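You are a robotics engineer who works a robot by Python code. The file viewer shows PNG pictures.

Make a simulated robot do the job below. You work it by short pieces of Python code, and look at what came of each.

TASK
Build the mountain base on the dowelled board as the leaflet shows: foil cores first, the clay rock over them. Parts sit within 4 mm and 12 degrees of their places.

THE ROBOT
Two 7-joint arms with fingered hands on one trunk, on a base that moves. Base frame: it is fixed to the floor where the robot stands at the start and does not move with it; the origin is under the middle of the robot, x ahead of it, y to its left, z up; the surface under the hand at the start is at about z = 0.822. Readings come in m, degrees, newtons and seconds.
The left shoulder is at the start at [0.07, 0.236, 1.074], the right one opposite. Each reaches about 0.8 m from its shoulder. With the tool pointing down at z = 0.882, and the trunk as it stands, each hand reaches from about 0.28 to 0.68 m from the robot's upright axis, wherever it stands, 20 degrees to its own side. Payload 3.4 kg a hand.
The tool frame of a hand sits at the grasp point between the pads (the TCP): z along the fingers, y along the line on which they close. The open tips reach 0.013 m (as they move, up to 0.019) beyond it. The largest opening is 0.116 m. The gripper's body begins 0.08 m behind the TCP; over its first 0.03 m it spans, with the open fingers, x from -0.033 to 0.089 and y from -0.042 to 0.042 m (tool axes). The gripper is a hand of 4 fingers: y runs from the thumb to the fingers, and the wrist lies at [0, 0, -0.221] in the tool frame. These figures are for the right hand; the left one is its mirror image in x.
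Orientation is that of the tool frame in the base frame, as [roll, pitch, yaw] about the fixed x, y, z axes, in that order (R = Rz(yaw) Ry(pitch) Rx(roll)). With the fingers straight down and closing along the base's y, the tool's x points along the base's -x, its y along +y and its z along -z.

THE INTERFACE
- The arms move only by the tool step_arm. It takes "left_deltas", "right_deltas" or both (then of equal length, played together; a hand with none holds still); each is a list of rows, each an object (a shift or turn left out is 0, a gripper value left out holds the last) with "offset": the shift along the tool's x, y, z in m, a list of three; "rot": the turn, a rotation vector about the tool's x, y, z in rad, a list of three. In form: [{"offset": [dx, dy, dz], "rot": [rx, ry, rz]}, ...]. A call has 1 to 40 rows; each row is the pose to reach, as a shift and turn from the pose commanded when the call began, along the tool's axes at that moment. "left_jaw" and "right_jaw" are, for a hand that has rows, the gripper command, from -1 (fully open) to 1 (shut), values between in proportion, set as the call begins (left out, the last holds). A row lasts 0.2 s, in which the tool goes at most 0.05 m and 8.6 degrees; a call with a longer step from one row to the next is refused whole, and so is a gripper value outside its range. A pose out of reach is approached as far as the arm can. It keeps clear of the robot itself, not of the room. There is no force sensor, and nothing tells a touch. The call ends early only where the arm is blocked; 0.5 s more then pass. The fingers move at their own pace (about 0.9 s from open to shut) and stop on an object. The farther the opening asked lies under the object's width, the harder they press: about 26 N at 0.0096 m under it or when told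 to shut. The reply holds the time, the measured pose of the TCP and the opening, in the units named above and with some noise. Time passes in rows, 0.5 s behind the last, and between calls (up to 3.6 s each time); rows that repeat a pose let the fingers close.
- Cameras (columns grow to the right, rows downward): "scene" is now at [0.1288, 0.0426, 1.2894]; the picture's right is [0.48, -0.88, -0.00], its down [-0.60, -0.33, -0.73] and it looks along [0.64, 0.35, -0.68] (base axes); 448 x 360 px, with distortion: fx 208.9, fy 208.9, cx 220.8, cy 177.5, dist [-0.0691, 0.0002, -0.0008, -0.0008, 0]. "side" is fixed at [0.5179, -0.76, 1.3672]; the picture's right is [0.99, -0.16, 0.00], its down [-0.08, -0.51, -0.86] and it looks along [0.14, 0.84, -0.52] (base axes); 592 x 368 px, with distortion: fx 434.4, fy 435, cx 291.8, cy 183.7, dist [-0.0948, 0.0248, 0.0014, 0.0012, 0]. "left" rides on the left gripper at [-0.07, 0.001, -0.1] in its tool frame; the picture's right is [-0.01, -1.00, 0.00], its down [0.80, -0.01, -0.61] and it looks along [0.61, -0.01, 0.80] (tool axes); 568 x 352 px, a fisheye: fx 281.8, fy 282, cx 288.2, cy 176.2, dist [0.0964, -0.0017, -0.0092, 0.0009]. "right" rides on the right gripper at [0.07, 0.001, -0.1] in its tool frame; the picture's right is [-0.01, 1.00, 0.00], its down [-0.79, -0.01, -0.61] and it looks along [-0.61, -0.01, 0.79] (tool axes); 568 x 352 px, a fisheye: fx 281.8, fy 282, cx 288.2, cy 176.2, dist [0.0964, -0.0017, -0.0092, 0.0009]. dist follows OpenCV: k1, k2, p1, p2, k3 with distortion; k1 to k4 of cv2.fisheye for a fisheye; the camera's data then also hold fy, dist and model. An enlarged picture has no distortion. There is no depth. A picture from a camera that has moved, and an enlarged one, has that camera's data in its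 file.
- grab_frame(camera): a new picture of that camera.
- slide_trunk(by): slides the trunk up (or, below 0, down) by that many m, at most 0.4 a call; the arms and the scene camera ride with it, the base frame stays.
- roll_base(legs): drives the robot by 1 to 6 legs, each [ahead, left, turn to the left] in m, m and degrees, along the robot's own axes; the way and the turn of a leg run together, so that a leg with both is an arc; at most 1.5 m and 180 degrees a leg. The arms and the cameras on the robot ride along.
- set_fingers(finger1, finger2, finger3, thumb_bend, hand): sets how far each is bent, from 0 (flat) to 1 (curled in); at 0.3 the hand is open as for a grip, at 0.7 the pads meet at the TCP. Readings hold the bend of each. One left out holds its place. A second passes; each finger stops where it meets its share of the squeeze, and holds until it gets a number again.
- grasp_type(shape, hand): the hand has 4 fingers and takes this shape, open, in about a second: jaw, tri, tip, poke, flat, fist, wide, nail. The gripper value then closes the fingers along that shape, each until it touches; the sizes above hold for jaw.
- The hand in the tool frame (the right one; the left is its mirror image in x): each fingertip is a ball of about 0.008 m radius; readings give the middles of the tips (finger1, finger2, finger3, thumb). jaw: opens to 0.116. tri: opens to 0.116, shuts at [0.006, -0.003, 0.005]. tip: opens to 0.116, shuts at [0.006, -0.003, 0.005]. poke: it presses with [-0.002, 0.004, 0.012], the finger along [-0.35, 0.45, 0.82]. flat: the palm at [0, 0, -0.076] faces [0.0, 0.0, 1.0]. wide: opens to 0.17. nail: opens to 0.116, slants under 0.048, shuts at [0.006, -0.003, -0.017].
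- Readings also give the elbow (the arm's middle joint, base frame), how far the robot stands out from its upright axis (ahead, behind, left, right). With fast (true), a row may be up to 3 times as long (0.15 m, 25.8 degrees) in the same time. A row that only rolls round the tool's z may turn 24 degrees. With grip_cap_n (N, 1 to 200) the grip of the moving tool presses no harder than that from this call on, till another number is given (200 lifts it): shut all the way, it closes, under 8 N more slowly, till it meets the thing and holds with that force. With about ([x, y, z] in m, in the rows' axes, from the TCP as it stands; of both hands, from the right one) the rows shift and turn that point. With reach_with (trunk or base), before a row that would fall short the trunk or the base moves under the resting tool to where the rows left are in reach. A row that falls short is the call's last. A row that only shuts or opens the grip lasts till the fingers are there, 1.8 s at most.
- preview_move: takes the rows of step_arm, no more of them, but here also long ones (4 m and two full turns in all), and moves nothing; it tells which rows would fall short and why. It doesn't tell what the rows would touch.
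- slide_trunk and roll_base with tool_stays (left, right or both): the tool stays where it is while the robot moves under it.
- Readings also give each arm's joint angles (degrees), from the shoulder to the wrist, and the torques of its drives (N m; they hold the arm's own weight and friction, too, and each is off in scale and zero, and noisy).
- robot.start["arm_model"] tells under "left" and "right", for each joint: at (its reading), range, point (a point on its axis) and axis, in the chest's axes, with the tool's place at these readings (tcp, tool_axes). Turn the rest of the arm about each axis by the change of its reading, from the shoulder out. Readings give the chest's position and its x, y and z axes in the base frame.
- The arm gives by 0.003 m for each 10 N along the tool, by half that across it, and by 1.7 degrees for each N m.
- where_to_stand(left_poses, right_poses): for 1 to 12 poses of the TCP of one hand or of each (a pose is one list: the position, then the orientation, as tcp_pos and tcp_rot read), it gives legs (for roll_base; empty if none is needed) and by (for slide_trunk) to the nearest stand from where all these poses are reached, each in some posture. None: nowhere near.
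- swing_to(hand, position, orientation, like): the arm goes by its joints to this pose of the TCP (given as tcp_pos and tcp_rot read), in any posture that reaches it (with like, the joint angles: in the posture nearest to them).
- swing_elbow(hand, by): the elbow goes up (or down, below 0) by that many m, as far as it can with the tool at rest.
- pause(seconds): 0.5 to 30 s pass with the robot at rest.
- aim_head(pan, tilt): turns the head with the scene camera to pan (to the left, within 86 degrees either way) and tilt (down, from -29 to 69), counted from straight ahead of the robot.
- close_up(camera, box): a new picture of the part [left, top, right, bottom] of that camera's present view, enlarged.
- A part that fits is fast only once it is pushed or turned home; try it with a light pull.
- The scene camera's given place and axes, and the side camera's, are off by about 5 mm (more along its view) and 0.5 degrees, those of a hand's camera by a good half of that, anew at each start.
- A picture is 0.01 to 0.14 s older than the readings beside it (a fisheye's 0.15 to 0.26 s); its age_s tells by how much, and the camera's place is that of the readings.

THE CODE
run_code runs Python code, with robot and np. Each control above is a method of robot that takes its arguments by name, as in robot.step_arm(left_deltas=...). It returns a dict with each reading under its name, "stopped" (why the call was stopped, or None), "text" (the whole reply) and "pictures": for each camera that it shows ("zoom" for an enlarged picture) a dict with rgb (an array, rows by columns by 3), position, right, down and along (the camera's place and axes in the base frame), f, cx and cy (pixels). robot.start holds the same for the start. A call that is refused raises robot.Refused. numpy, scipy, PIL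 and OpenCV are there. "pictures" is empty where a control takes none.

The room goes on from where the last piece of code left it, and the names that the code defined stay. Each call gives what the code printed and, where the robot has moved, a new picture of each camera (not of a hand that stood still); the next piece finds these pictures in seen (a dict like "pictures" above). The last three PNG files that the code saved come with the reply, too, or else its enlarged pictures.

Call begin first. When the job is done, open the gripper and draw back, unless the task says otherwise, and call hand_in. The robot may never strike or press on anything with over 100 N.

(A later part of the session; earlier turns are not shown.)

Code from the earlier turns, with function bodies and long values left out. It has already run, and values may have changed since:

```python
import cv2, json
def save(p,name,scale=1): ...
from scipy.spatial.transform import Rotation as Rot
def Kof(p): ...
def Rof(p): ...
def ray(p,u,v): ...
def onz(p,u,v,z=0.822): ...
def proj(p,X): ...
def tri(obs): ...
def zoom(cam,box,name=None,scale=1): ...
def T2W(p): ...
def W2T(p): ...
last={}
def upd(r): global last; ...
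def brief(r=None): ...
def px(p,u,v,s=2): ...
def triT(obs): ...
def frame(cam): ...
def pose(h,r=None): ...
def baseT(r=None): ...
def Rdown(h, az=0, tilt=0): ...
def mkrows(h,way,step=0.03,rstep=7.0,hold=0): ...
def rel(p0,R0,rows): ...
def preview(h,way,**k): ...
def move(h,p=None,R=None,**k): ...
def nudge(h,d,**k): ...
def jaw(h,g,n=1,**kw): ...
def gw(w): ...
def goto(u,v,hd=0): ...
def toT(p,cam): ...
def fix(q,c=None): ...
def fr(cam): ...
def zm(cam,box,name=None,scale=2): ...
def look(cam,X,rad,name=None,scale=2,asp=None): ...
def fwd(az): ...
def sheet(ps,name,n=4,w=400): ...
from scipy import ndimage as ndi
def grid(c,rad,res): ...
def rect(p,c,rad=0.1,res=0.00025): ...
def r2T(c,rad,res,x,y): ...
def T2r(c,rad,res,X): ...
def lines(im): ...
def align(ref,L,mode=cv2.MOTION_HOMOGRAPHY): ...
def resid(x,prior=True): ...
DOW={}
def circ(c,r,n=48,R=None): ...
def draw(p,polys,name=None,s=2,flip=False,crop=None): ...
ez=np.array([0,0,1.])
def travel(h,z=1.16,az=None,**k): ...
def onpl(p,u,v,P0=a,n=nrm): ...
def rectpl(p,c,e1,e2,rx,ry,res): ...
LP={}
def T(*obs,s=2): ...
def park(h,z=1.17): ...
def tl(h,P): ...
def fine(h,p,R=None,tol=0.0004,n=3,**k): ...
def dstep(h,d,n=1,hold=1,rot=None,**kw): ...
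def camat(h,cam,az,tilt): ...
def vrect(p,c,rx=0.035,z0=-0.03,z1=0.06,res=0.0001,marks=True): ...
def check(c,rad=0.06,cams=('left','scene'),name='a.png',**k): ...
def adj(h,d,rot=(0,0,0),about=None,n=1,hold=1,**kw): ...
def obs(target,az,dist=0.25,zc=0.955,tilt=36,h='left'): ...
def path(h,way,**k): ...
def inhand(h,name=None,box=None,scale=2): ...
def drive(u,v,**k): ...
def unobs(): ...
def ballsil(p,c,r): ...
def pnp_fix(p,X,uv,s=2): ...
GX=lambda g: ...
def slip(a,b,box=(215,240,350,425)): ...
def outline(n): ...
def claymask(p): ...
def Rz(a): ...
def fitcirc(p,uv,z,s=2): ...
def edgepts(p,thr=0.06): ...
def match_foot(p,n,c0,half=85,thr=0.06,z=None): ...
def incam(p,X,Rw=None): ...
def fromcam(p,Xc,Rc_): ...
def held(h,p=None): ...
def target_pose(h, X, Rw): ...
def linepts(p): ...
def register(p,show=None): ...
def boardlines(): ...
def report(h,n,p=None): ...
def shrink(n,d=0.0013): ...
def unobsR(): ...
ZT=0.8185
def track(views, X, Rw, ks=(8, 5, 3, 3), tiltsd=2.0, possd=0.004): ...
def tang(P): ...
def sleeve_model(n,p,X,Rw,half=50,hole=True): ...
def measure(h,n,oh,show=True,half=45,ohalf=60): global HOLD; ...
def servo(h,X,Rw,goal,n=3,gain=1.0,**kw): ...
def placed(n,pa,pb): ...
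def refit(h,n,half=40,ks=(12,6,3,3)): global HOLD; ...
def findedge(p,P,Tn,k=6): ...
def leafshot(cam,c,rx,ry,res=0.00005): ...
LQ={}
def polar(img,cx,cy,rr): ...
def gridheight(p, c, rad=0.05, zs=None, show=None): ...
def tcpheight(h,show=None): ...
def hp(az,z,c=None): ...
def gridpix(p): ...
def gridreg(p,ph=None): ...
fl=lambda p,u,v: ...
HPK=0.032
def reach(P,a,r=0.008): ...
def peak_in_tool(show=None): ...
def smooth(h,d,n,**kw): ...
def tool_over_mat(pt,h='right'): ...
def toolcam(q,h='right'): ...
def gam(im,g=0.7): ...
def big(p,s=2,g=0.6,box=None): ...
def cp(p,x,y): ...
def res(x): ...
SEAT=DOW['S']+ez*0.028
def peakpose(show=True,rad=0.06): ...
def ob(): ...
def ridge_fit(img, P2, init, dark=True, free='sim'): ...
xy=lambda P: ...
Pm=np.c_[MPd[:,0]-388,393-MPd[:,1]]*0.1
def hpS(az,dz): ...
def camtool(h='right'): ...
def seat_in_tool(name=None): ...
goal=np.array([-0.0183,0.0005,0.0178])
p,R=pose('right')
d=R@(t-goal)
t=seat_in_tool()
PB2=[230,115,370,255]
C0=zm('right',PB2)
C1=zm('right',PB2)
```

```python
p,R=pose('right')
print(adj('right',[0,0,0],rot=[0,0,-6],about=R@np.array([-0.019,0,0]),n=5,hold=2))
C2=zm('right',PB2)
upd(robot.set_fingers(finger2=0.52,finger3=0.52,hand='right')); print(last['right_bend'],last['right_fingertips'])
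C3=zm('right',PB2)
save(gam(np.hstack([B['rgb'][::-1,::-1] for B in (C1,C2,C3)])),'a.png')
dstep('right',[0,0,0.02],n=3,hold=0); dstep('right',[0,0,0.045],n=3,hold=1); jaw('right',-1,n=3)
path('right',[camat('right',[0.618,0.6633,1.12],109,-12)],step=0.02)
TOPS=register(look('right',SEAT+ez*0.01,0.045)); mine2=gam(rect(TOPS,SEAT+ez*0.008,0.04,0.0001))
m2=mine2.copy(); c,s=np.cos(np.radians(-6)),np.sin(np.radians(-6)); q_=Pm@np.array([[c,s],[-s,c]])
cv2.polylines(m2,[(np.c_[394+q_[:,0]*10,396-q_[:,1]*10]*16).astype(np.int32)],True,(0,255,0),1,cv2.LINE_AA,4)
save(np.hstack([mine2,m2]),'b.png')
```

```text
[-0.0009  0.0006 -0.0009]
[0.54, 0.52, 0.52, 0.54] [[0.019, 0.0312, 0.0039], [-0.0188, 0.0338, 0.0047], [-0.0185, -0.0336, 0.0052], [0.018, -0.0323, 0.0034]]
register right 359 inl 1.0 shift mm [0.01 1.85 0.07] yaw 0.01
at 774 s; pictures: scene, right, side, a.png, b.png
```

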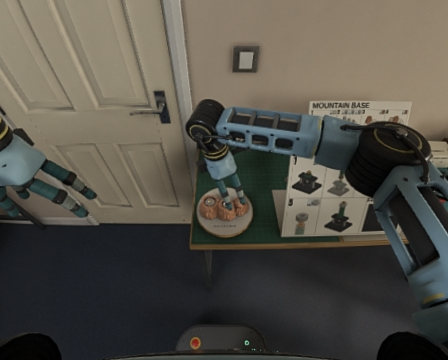

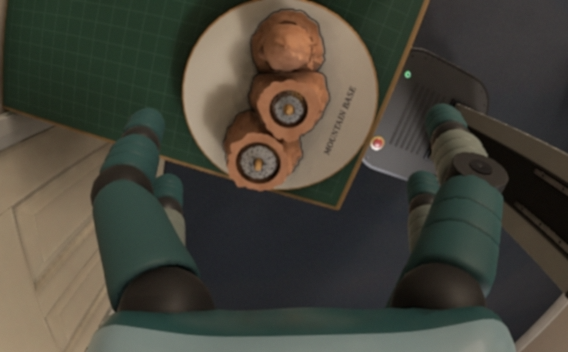

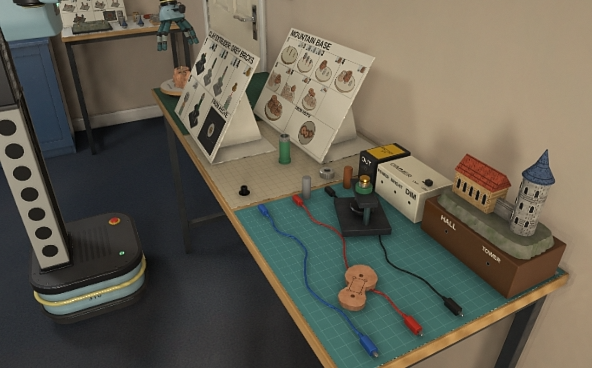

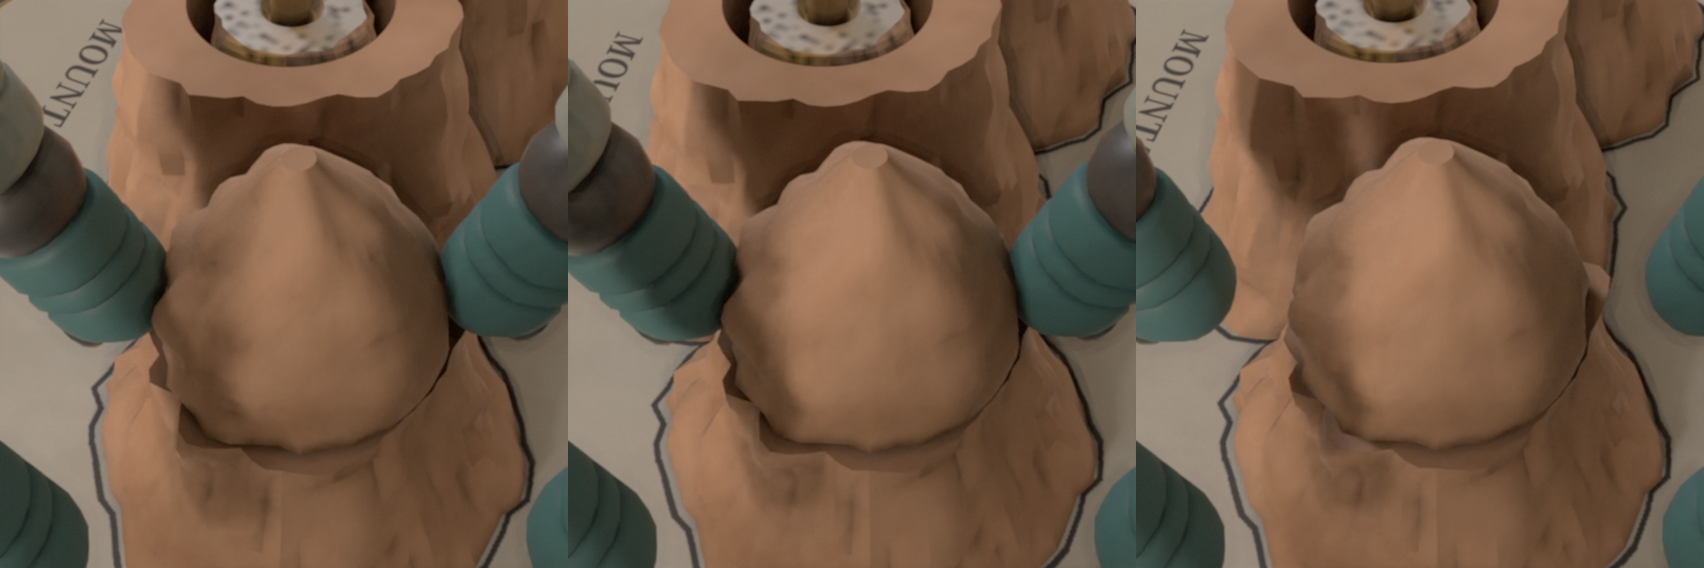

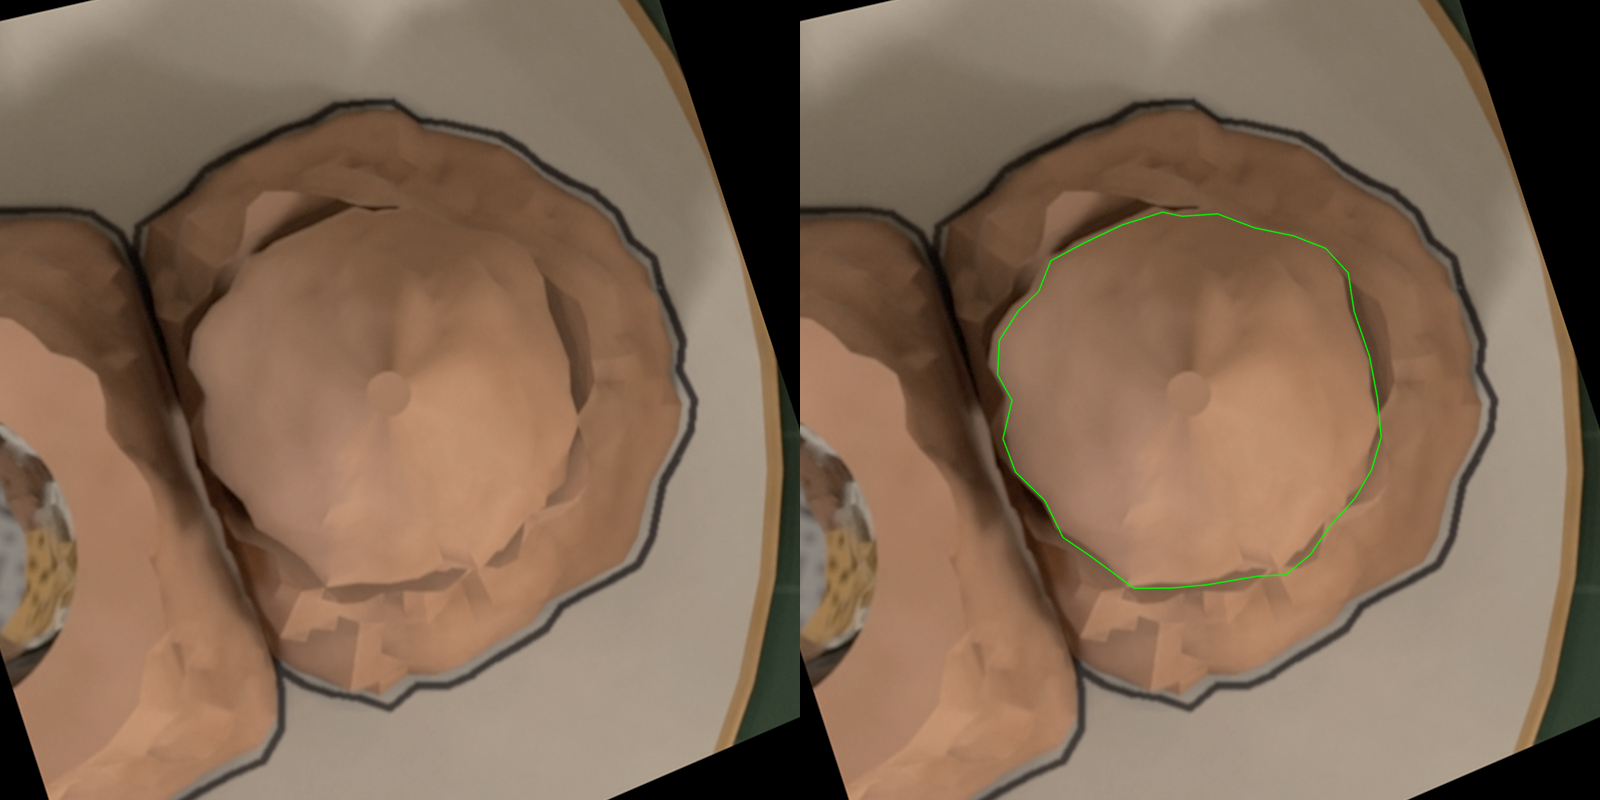

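```python
park('right'); drive(0.18,-0.25)
for k in LP: print(k,[getattr(x,'shape',None) for x in LP[k]])
ims=[[x for x in LP[k] if isinstance(x,np.ndarray)][0] for k in ('s7','above')]
save(gam(ims[0]),'a.png'); save(gam(ims[1]),'b.png')
PL0=np.array([0.606,-0.4415,0.83]); A2=look('scene',PL0,0.12,'c.png')
```

```text
t 786.2 stopped None base [0.2554, -0.1835, 17.7] baseT [ 0.1875 -0.2525] chest z 1.2547
  left T [0.5115 0.0465 1.1724] rpyT [-179.8    0.3    0.3] w 0.1159 q [97.9, 81.8, -68.4, 130.0, 111.0, -111.6, -37.0]
  right T [ 0.5129 -0.5526  1.1671] rpyT [ 179.9    0.2 -119.6] w 0.1155 q [118.6, 83.3, -90.9, 130.1, -68.9, 108.1, 79.6]
above [None, (3,), (1000, 1000, 3)]
final [None, (3,), (1100, 1400, 3)]
s6 [None, (3,), (1000, 1100, 3)]
s7 [None, (3,), (1000, 1100, 3)]
s2 [None, (3,), (1000, 1100, 3)]
s5 [None, (3,), (1000, 1100, 3)]
at 786 s; pictures: scene, right, left, side, c.png
```

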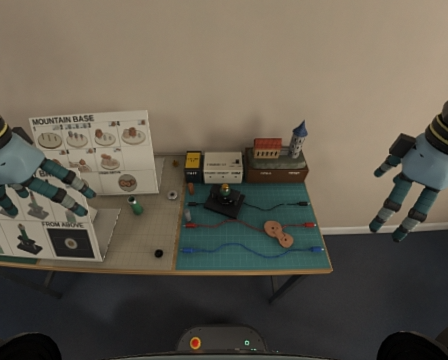

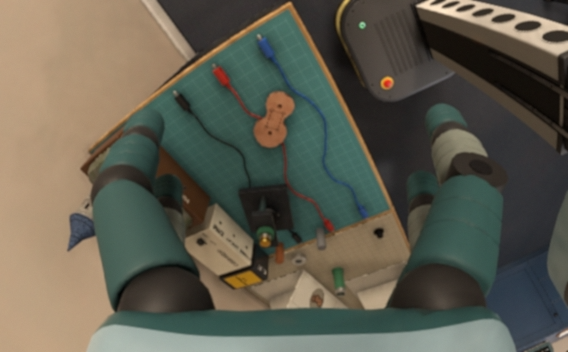

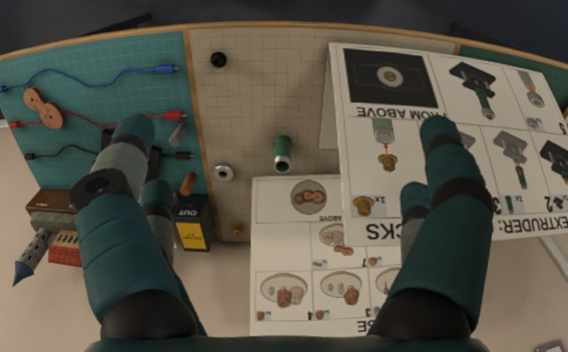

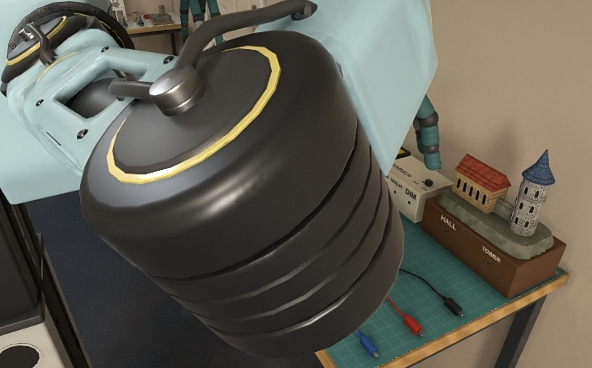

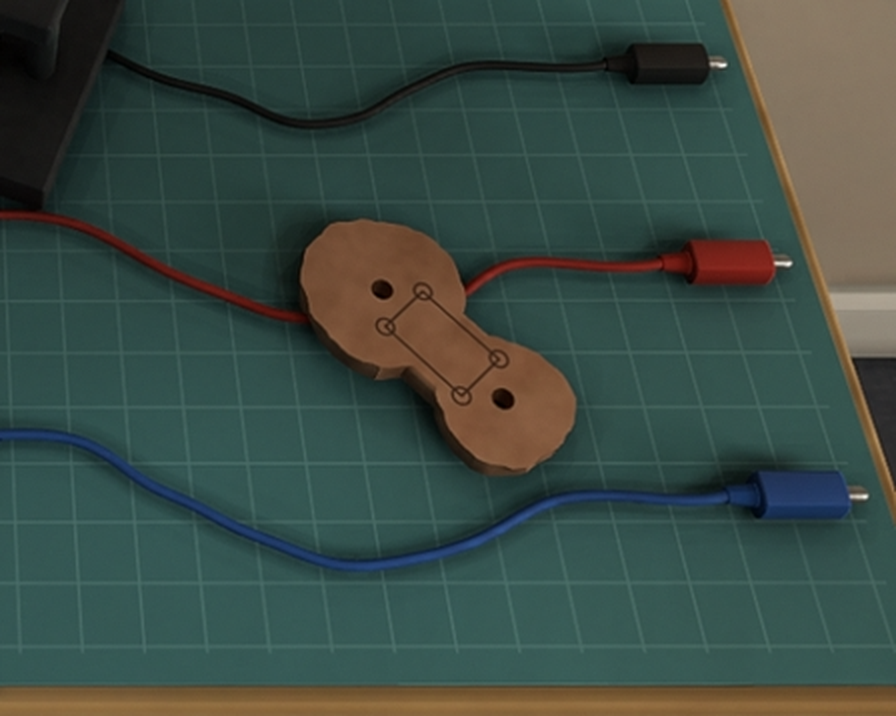

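```python
save(gam(np.hstack([LP['s7'][2],LP['above'][2]])),'a.png')
w=[([0.56,-0.48,1.05],Rdown('right',45)),(np.r_[PL0[:2],0.93],Rdown('right',39))]
t_=preview('right',w); print(t_)
if 'every row' in t_:
    path('right',w,step=0.03); brief(); print(last['right_elbow'])
    R1=look('right',PL0,0.075); draw(R1,[],'b.png',flip=True)
    A3=look('side',PL0,0.08,'c.png')
```

```text
every row is in reach
right fingertips at the last pose, as now bent (base frame): [[0.646, -0.215, 0.925], [0.667, -0.184, 0.925], [0.777, -0.256, 0.925], [0.757, -0.287, 0.926]]
t 788.8 stopped None base [0.2554, -0.1835, 17.7] baseT [ 0.1875 -0.2525] chest z 1.2537
  left T [0.5102 0.0481 1.1727] rpyT [-179.8    0.3    0.4] w 0.1159 q [98.0, 81.9, -68.3, 130.1, 111.1, -111.7, -37.0]
  right T [ 0.6067 -0.4399  0.9315] rpyT [ 179.7    0.1 -140.8] w 0.1155 q [91.2, 51.4, -109.8, 113.1, -96.9, 72.1, 113.2]
[0.6323, -0.5193, 1.2486]
at 789 s; pictures: scene, right, side, b.png, c.png
```

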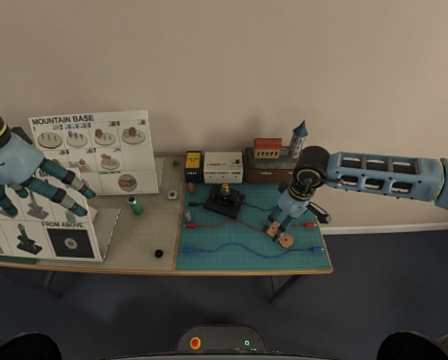

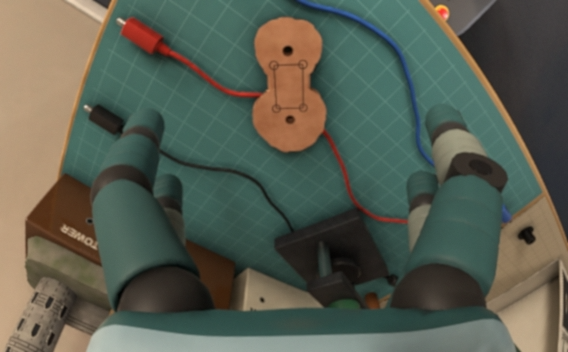

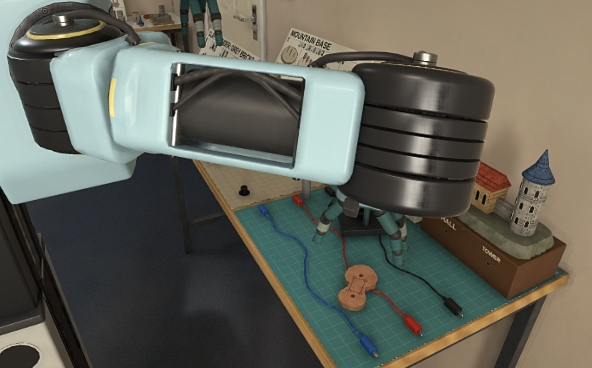

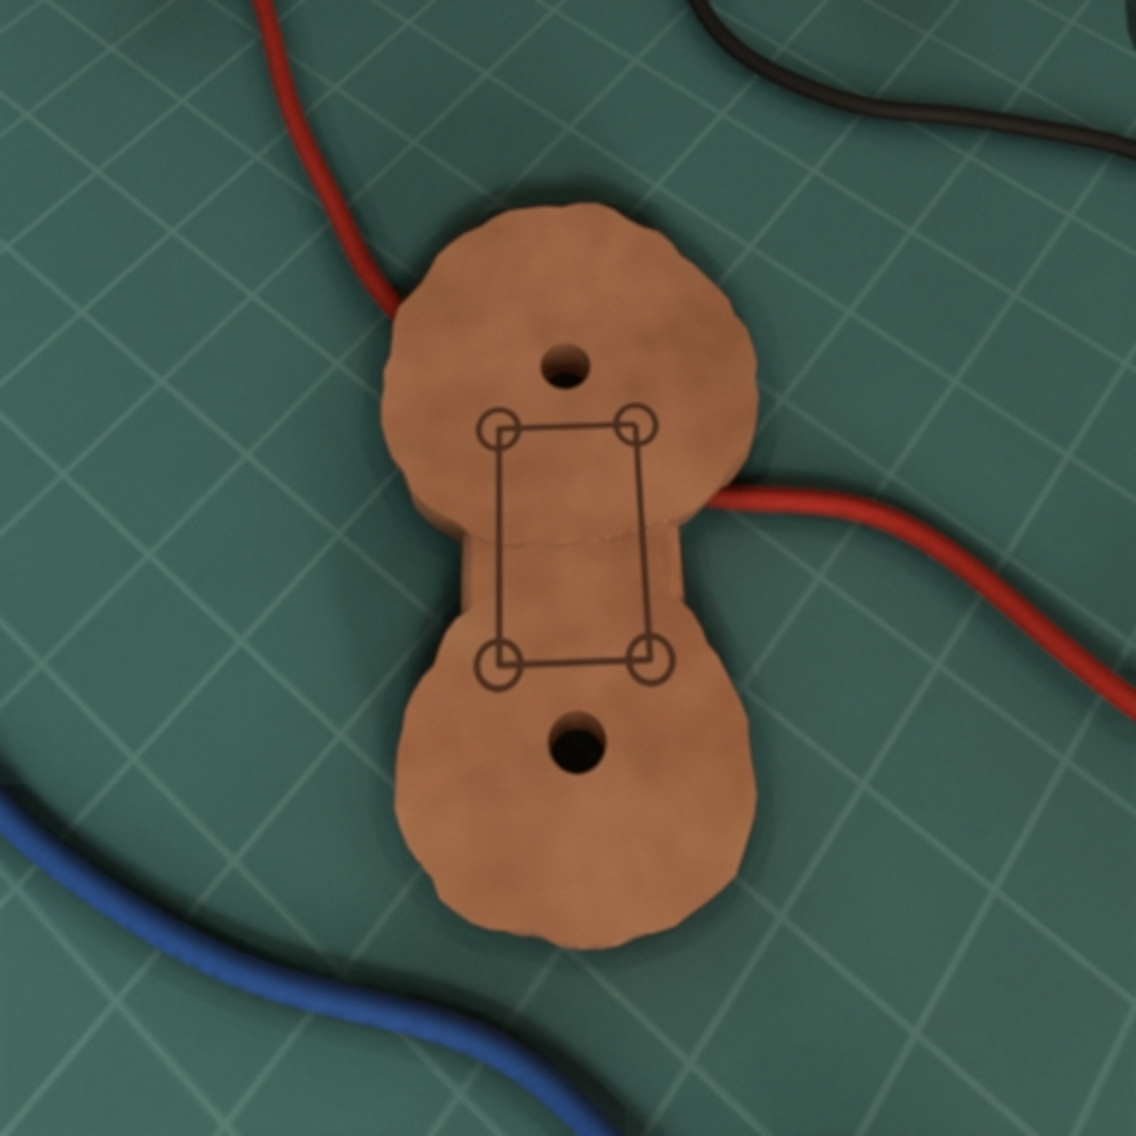

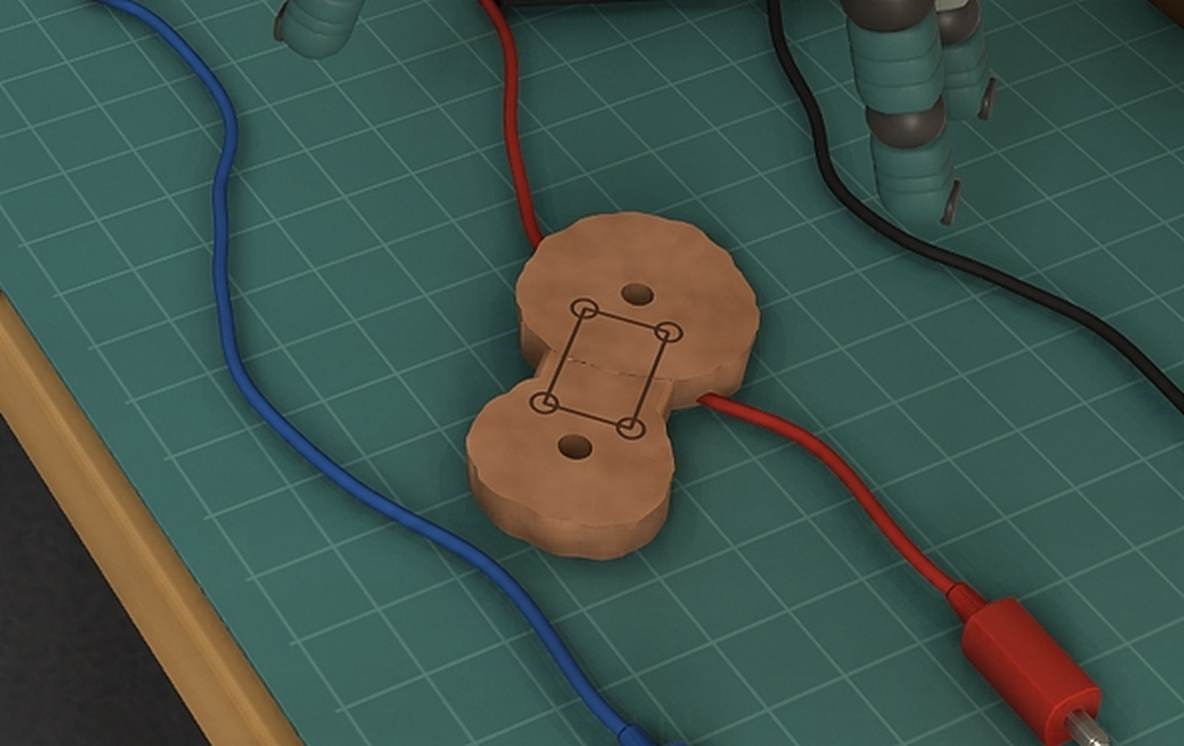

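```python
feat={'hL':(565,366),'hM':(577,742),'a':(499,429),'b':(635,425),'c':(651,659),'d':(498,665)}
for z in (0.828,0.830,0.832,0.834):
    F={k:onz(*px(*fl(R1,*uv)),z) for k,uv in feat.items()}
    print(z,np.linalg.norm(F['hL']-F['hM']).round(5),F['hL'],F['hM'],np.degrees(np.arctan2(*(F['hL']-F['hM'])[1::-1])).round(2),np.linalg.norm(F['a']-F['b']).round(4),np.linalg.norm(F['b']-F['c']).round(4))
print(T(fl(R1,565,366),(A3,637,294)),T(fl(R1,577,742),(A3,574,446)))
save(gam(cv2.resize(LP['s7'][2],None,fx=0.8,fy=0.8,interpolation=cv2.INTER_AREA)),'a.png')
save(gam(LQ['aw'][1]),'b.png')
Fc=(F['hL']+F['hM'])/2
im=rect(R1,np.r_[Fc[:2],0.832],0.075,0.00015); M_=cv2.getRotationMatrix2D((500,500),78.8-38,1); save(cv2.warpAffine(im,M_,(1000,1000)),'c.png')
```

```text
0.828 0.0547 [ 0.629  -0.4229  0.828 ] [ 0.5872 -0.4582  0.828 ] 40.29 0.0207 0.0342
0.83 0.05416 [ 0.6282 -0.4235  0.83  ] [ 0.5869 -0.4585  0.83  ] 40.29 0.0205 0.0339
0.832 0.05363 [ 0.6275 -0.4241  0.832 ] [ 0.5866 -0.4588  0.832 ] 40.29 0.0203 0.0336
0.834 0.0531 [ 0.6268 -0.4247  0.834 ] [ 0.5863 -0.4591  0.834 ] 40.29 0.0201 0.0332
(array([ 0.6306, -0.4235,  0.8275]), array([1.6, 1.6])) (array([ 0.5884, -0.4594,  0.8296]), array([1.7, 1.7]))
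at 789 s; pictures: a.png, b.png, c.png
```

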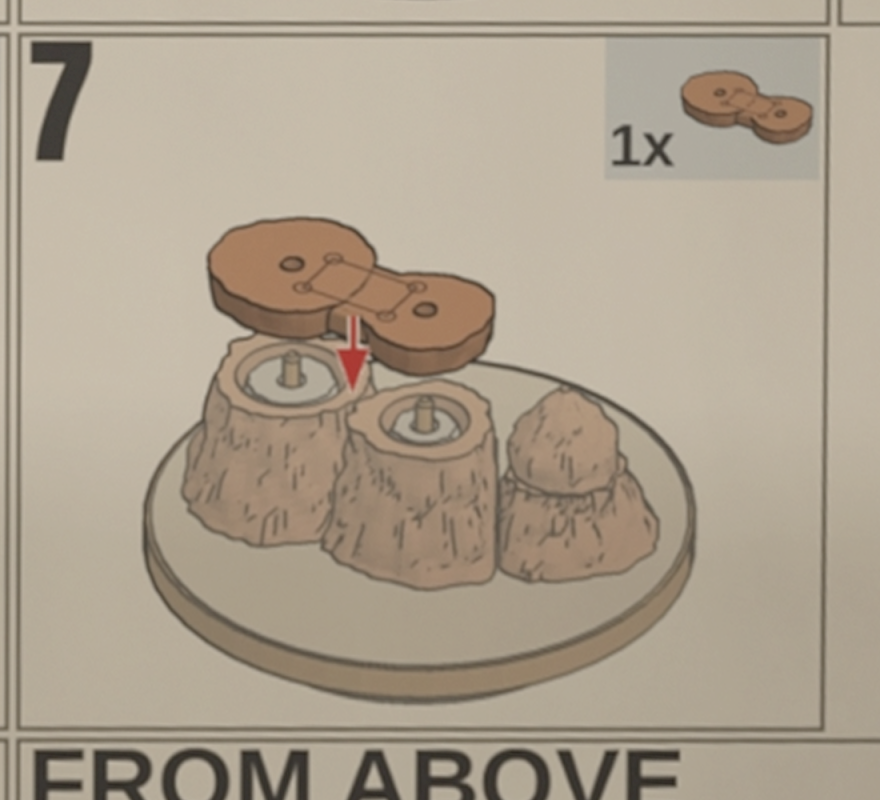

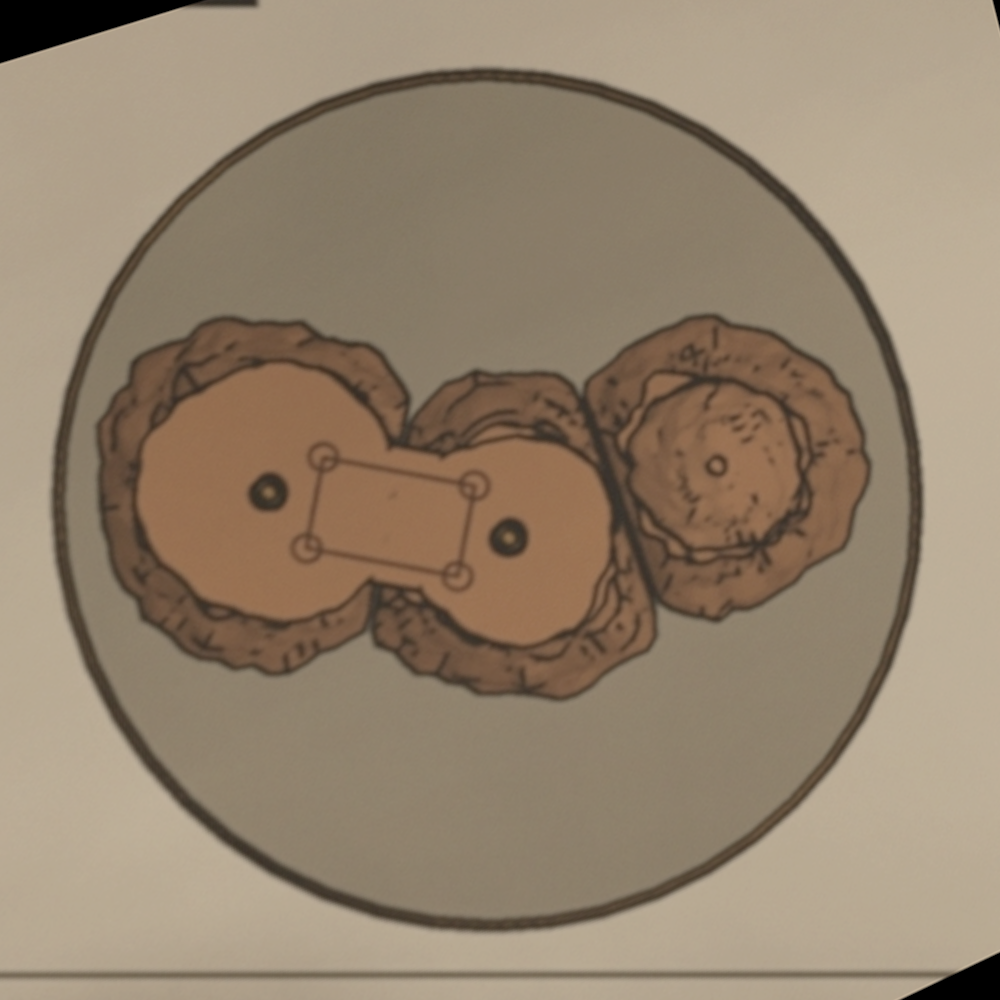

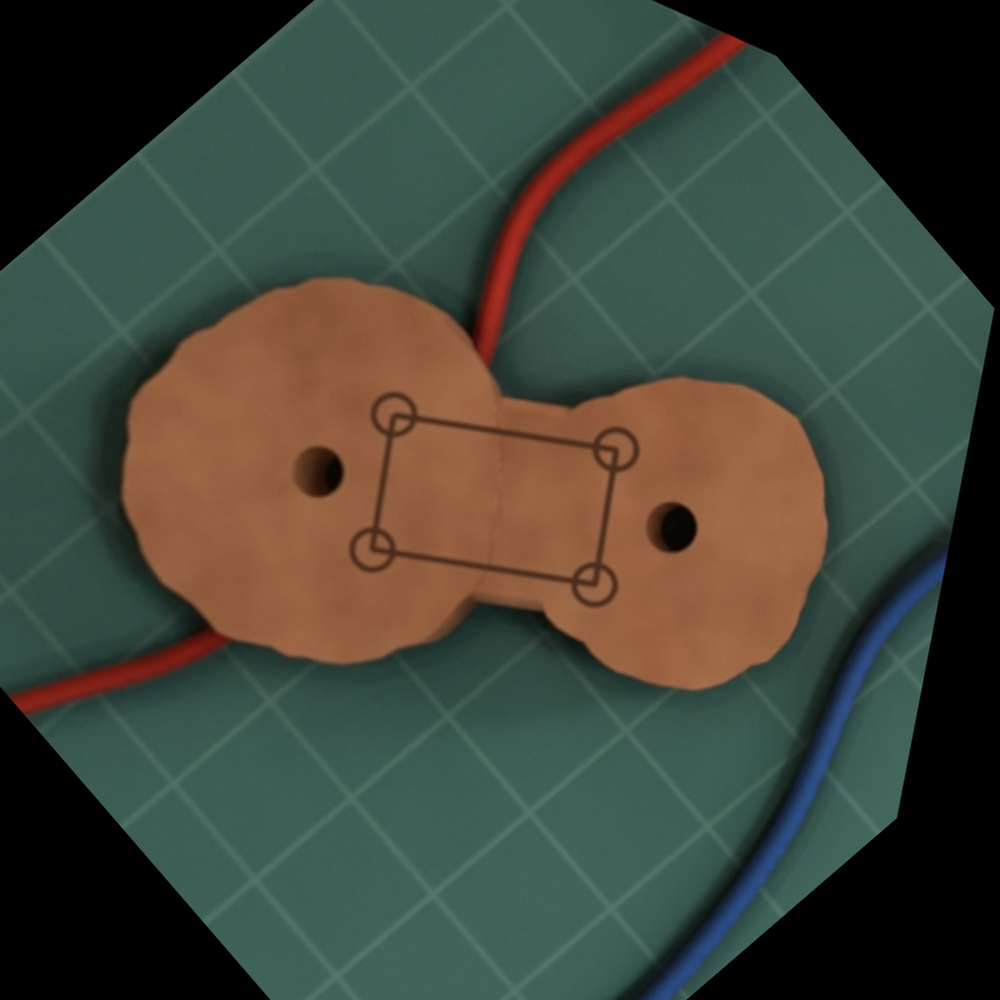

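```python
def gridpixG(p):
    im=p['rgb'].astype(np.float32); g=im.mean(2); bg=cv2.medianBlur(g.astype(np.uint8),17).astype(np.float32)
    d=cv2.GaussianBlur(np.clip(g-bg,0,15)/np.maximum(bg,20),(0,0),0.8)
    r,gg,b=[cv2.GaussianBlur(im[...,i],(0,0),2) for i in range(3)]
    m=((gg>r*1.15)&(gg>b*0.98)&(gg>45)).astype(np.uint8); m=cv2.erode(m,np.ones((25,25),np.uint8))
    y,x=np.nonzero((d>0.04)&(m>0)); return x,y,d[y,x]
def gridregG(p,ph=None):
    global gridpix
    old=gridpix; gridpix=gridpixG
    try: return gridreg(p,ph)
    finally: gridpix=old
x,y,w=gridpixG(R1); P=np.array([onz(R1,a,b,ZT) for a,b in zip(x[::4],y[::4])]); w=w[::4]
for ax in (0,90):
    best=max((sum(abs((w*np.exp(2j*np.pi*h*(P@fwd(a+ax))/Pp)).sum()) for h in (2,4,6)),a,Pp) for a in np.arange(-2,2.01,0.25) for Pp in np.arange(0.017,0.027,0.00004))
    print(best)
RG,GPH2=gridregG(R1)
for z in (0.828,0.830,0.832,0.834):
    F={k:onz(*px(*fl(RG,*uv)),z) for k,uv in feat.items()}
    print(z,np.linalg.norm(F['hL']-F['hM']).round(5),np.linalg.norm(F['a']-F['b']).round(4),np.linalg.norm(F['b']-F['c']).round(4))
# side view: wall height
a=onz(*px(A3,600,523),0.8305); print(a, a-np.r_[F['hM'][:2],0.8305])
d=a-A3['position']; d[2]=0; d/=np.linalg.norm(d)
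b=onpl(*px(A3,598,560),a,d) if False else None
dv=ray(*px(A3,598,560)); dv=dv[1] if isinstance(dv,tuple) else dv; s=((a-A3['position'])@d)/(dv@d); print('wall',a[2]-(A3['position']+s*dv)[2])
```

```text
(np.float64(942.1515987843012), np.float64(-0.5), np.float64(0.020159999999999872))
(np.float64(944.7969272599285), np.float64(-0.5), np.float64(0.02019999999999987))
gridreg 4000 med 1.22 [ 0.23  0.89 -2.14] [-0.2  -0.21  0.44]
0.828 0.05414 0.0205 0.0339
0.83 0.05361 0.0203 0.0336
0.832 0.05308 0.0201 0.0332
0.834 0.05254 0.0199 0.0329
[ 0.5815 -0.4828  0.8305] [-0.0051 -0.0238  0.    ]
wall 0.011500640898977954
at 789 s; pictures: none, as the robot has not moved
```

```python
TH=0.012
F={k:onz(*px(*fl(RG,*uv)),ZT+TH) for k,uv in feat.items()}
plc=(F['hL']+F['hM'])/2-ez*TH; aP=np.degrees(np.arctan2(*(F['hL']-F['hM'])[1::-1])); print(plc,aP)
aG=np.degrees(np.arctan2(*(DOW['L']-DOW['M'])[1::-1])); PSEAT=(DOW['L']+DOW['M'])/2+ez*0.046; print(aG,PSEAT,np.linalg.norm(DOW['L']-DOW['M']))
Rp0=Rz(aP-aG)
FM={k:Rp0.T@(v-plc) for k,v in F.items()}
for k,v in FM.items(): print(k,(Rz(-aG)@v*1000).round(2))
def seg(a,b,n): return a+(b-a)*np.linspace(0.12,0.88,n)[:,None]
def marks(rc=0.0031):
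    P=[seg(FM[a],FM[b],n) for a,b,n in (('a','b',20),('b','c',30),('c','d',20),('d','a',30))]
    P+=[circ(FM[k],rc)[:-1:2] for k in 'abcd']
    return np.vstack(P)
# outline of the top face
im=rect(RG,plc+ez*TH,0.07,0.0001); r_,g_,b_=[cv2.GaussianBlur(im[...,i].astype(np.float32),(0,0),1.5) for i in range(3)]
mk=((r_>g_*1.15)&(r_<g_*2.4)).astype(np.uint8); mk=cv2.morphologyEx(mk,cv2.MORPH_OPEN,np.ones((9,9),np.uint8))
cn=max(cv2.findContours(mk,cv2.RETR_EXTERNAL,cv2.CHAIN_APPROX_NONE)[0],key=len)[::6,0]
U,V=grid(plc+ez*TH,0.07,0.0001); PLO=(np.c_[U[cn[:,1],cn[:,0]],V[cn[:,1],cn[:,0]],np.full(len(cn),ZT+TH)]-plc)@Rp0
def darkmap(p,s):
    g=p['rgb'].astype(np.float32).mean(2); bg=cv2.medianBlur(g.astype(np.uint8),21).astype(np.float32)
    return cv2.GaussianBlur(np.clip((bg-g)/np.maximum(bg,15),0,0.5),(0,0),s)
def platefit(p,X,Rw,zsd=0.0006,tsd=0.7):
    P=marks(); x=np.zeros(6)
    from scipy.optimize import minimize
    for s in (5,2.5,1.2):
        D=darkmap(p,s); sc=np.array([.001]*3+[.02]*3)
        def f(y):
            x=y*sc; uv=proj(p,X+x[:3]+P@(Rot.from_rotvec(x[3:]).as_matrix()@Rw).T)
            return -ndi.map_coordinates(D,uv[:,::-1].T,order=1).mean()/D.max()+0.002*((x[2]/zsd)**2+(x[3:5]**2).sum()/np.radians(tsd)**2)
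        r=minimize(f,x/sc,method='Powell',options=dict(xtol=1e-3,ftol=1e-6)); x=r.x*sc
    print('platefit',round(r.fun,3),(x[:3]*1000).round(2),np.degrees(x[3:]).round(2)); return X+x[:3],Rot.from_rotvec(x[3:]).as_matrix()@Rw
def platelines(X,Rw): return [X+np.vstack([PLO,PLO[:1]])@Rw.T]+[X+circ(FM[k],0.0035)@Rw.T for k in ('hL','hM')]+[X+np.array([FM[k] for k in 'abcda'])@Rw.T]
X,Rw=platefit(RG,plc,Rp0)
jaw('right',gw(0.072),n=3)
path('right',[(np.r_[(plc+0.001*fwd(aP))[:2],0.87],Rdown('right',aP))],step=0.015); brief()
def plate_in_tool(name=None):
    q=zm('right',[180,10,400,230]); Q,_=gridregG(q,GPH2); X,Rw=platefit(Q,plc,Rp0)
    Xr,Rr=fromcam(q,*incam(Q,X,Rw)); p,R=pose('right'); t=R.T@(Xr-p); ax=R.T@Rr@fwd(aG)
    print('plate in tool',(t*1000).round(2),'axis',ax.round(4),'up',(R.T@Rr[:,2]).round(4),'cam',(R.T@(q['position']-p)*1000).round(1))
    if name: draw(Q,platelines(X,Rw),name,flip=True)
    return t,Q,X,Rw
t,Q,X,Rw=plate_in_tool('a.png'); print(last['right_fingertips'])
```

```text
[ 0.6075 -0.441   0.8185] 40.73132481612052
78.82394859713071 [0.6101 0.7354 0.8984] 0.053643249196550814
hL [26.74 -0.   12.  ]
hM [-26.74  -0.    12.  ]
a [16.88 10.13 12.  ]
b [ 16.78 -10.15  12.  ]
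c [-16.71 -10.34  12.  ]
d [-16.76  10.3   12.  ]
platefit -0.694 [ 0.12  0.17 -0.19] [ 0.33 -0.27  0.03]
t 792.1 stopped None base [0.2554, -0.1835, 17.7] baseT [ 0.1875 -0.2525] chest z 1.2537
  left T [0.5105 0.0482 1.1727] rpyT [-179.7    0.3    0.3] w 0.1159 q [98.0, 81.9, -68.3, 130.1, 111.1, -111.7, -37.0]
  right T [ 0.607  -0.4413  0.8696] rpyT [-179.8   -0.3 -139.4] w 0.0725 q [84.0, 47.6, -112.5, 107.1, -102.9, 66.0, 112.4]
gridreg 4000 med 1.19 [-1.69  2.32  1.87] [ 0.02 -0.39  0.08]
platefit -0.756 [ 0.19  0.25 -0.26] [ 0.32 -0.29 -0.04]
plate in tool [-0.15 -2.18 53.61] axis [-1.      0.0001 -0.0072] up [ 0.0072 -0.0086 -0.9999] cam [ 70.   -4.5 -99.4]
[[0.0185, 0.0436, 0.0051], [-0.0186, 0.0436, 0.0056], [-0.0186, -0.0443, 0.0036], [0.0184, -0.0447, 0.0048]]
at 792 s; pictures: scene, right, side, a.png
```

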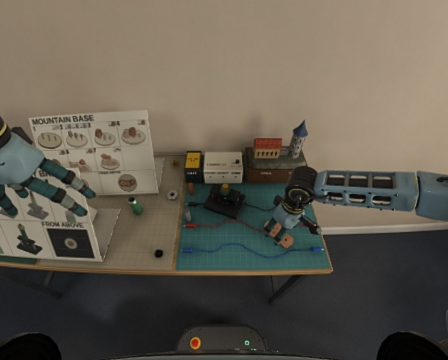

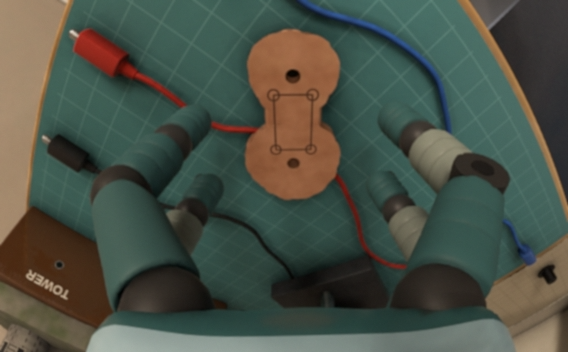

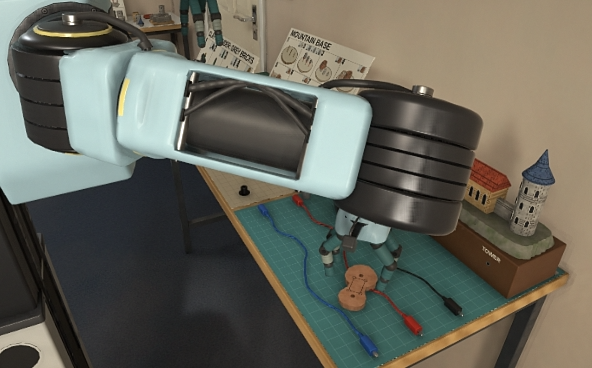

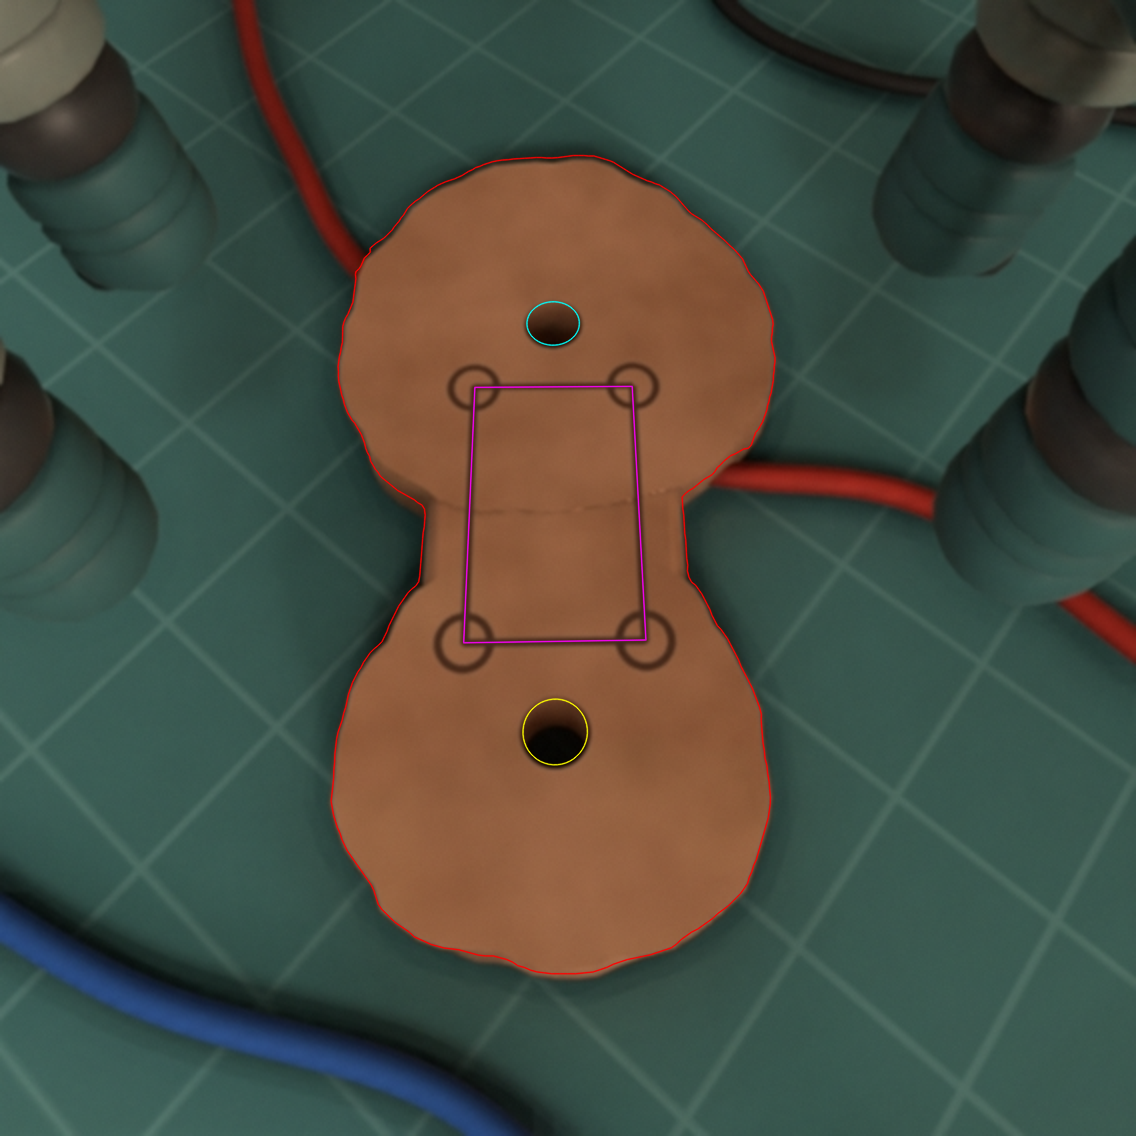

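```python
CAMT=np.array([0.070,-0.0034,-0.1005])
def plate_in_tool(name=None):
    q=zm('right',[180,10,400,230]); Q,_=gridregG(q,GPH2); X,Rw=platefit(Q,plc,Rp0)
    Xr,Rr=fromcam(q,*incam(Q,X,Rw)); p,R=pose('right'); t=R.T@(Xr-q['position'])+CAMT; ax=R.T@Rr@fwd(aG)
    print('plate in tool',(t*1000).round(2),'axis',ax.round(4),'up',(R.T@Rr[:,2]).round(4),'cam h',round(Q['position'][2]-ZT,4))
    if name: draw(Q,platelines(X,Rw),name,flip=True)
    return t,Q,X,Rw
t=np.array([-0.00015,-0.0011,0.0526])
goal=np.array([0.001,0.0,0.022]); p,R=pose('right'); print(dstep('right',R@(t-goal),n=5,hold=2))
t,Q,X,Rw=plate_in_tool()
goal=np.array([0.001,0.0,0.016]); p,R=pose('right'); print(dstep('right',R@(t-goal),n=3,hold=2))
t,Q,X,Rw=plate_in_tool('a.png'); brief()
A3=look('side',PL0,0.07,'c.png')
```

```text
[ 0.0029 -0.0002 -0.0328]
gridreg 4000 med 1.03 [-0.46  2.03 -1.  ] [-0.16 -0.42  0.38]
platefit -0.818 [ 0.2   0.26 -0.16] [ 0.18 -0.46 -0.06]
plate in tool [ 1.01 -0.02 19.44] axis [-0.9999 -0.0053 -0.0094] up [ 0.0095 -0.0076 -0.9999] cam h 0.1199
[ 0.     -0.0006 -0.0008]
gridreg 4000 med 1.0 [ 0.46  1.02 -1.03] [-0.07 -0.53  0.36]
platefit -0.82 [ 0.27  0.27 -0.23] [ 0.31 -0.36 -0.  ]
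plate in tool [ 1.23  0.52 16.55] axis [-1.     -0.004  -0.0056] up [ 0.0056 -0.0104 -0.9999] cam h 0.1167
t 794.6 stopped None base [0.2554, -0.1835, 17.7] baseT [ 0.1875 -0.2525] chest z 1.2538
  left T [0.5103 0.0482 1.1726] rpyT [-179.8    0.3    0.3] w 0.1159 q [98.0, 81.9, -68.3, 130.1, 111.1, -111.7, -37.0]
  right T [ 0.6098 -0.4421  0.836 ] rpyT [-179.8   -0.2 -139.4] w 0.0725 q [79.9, 45.3, -113.4, 102.6, -105.3, 62.4, 111.9]
at 795 s; pictures: scene, right, side, a.png, c.png
```

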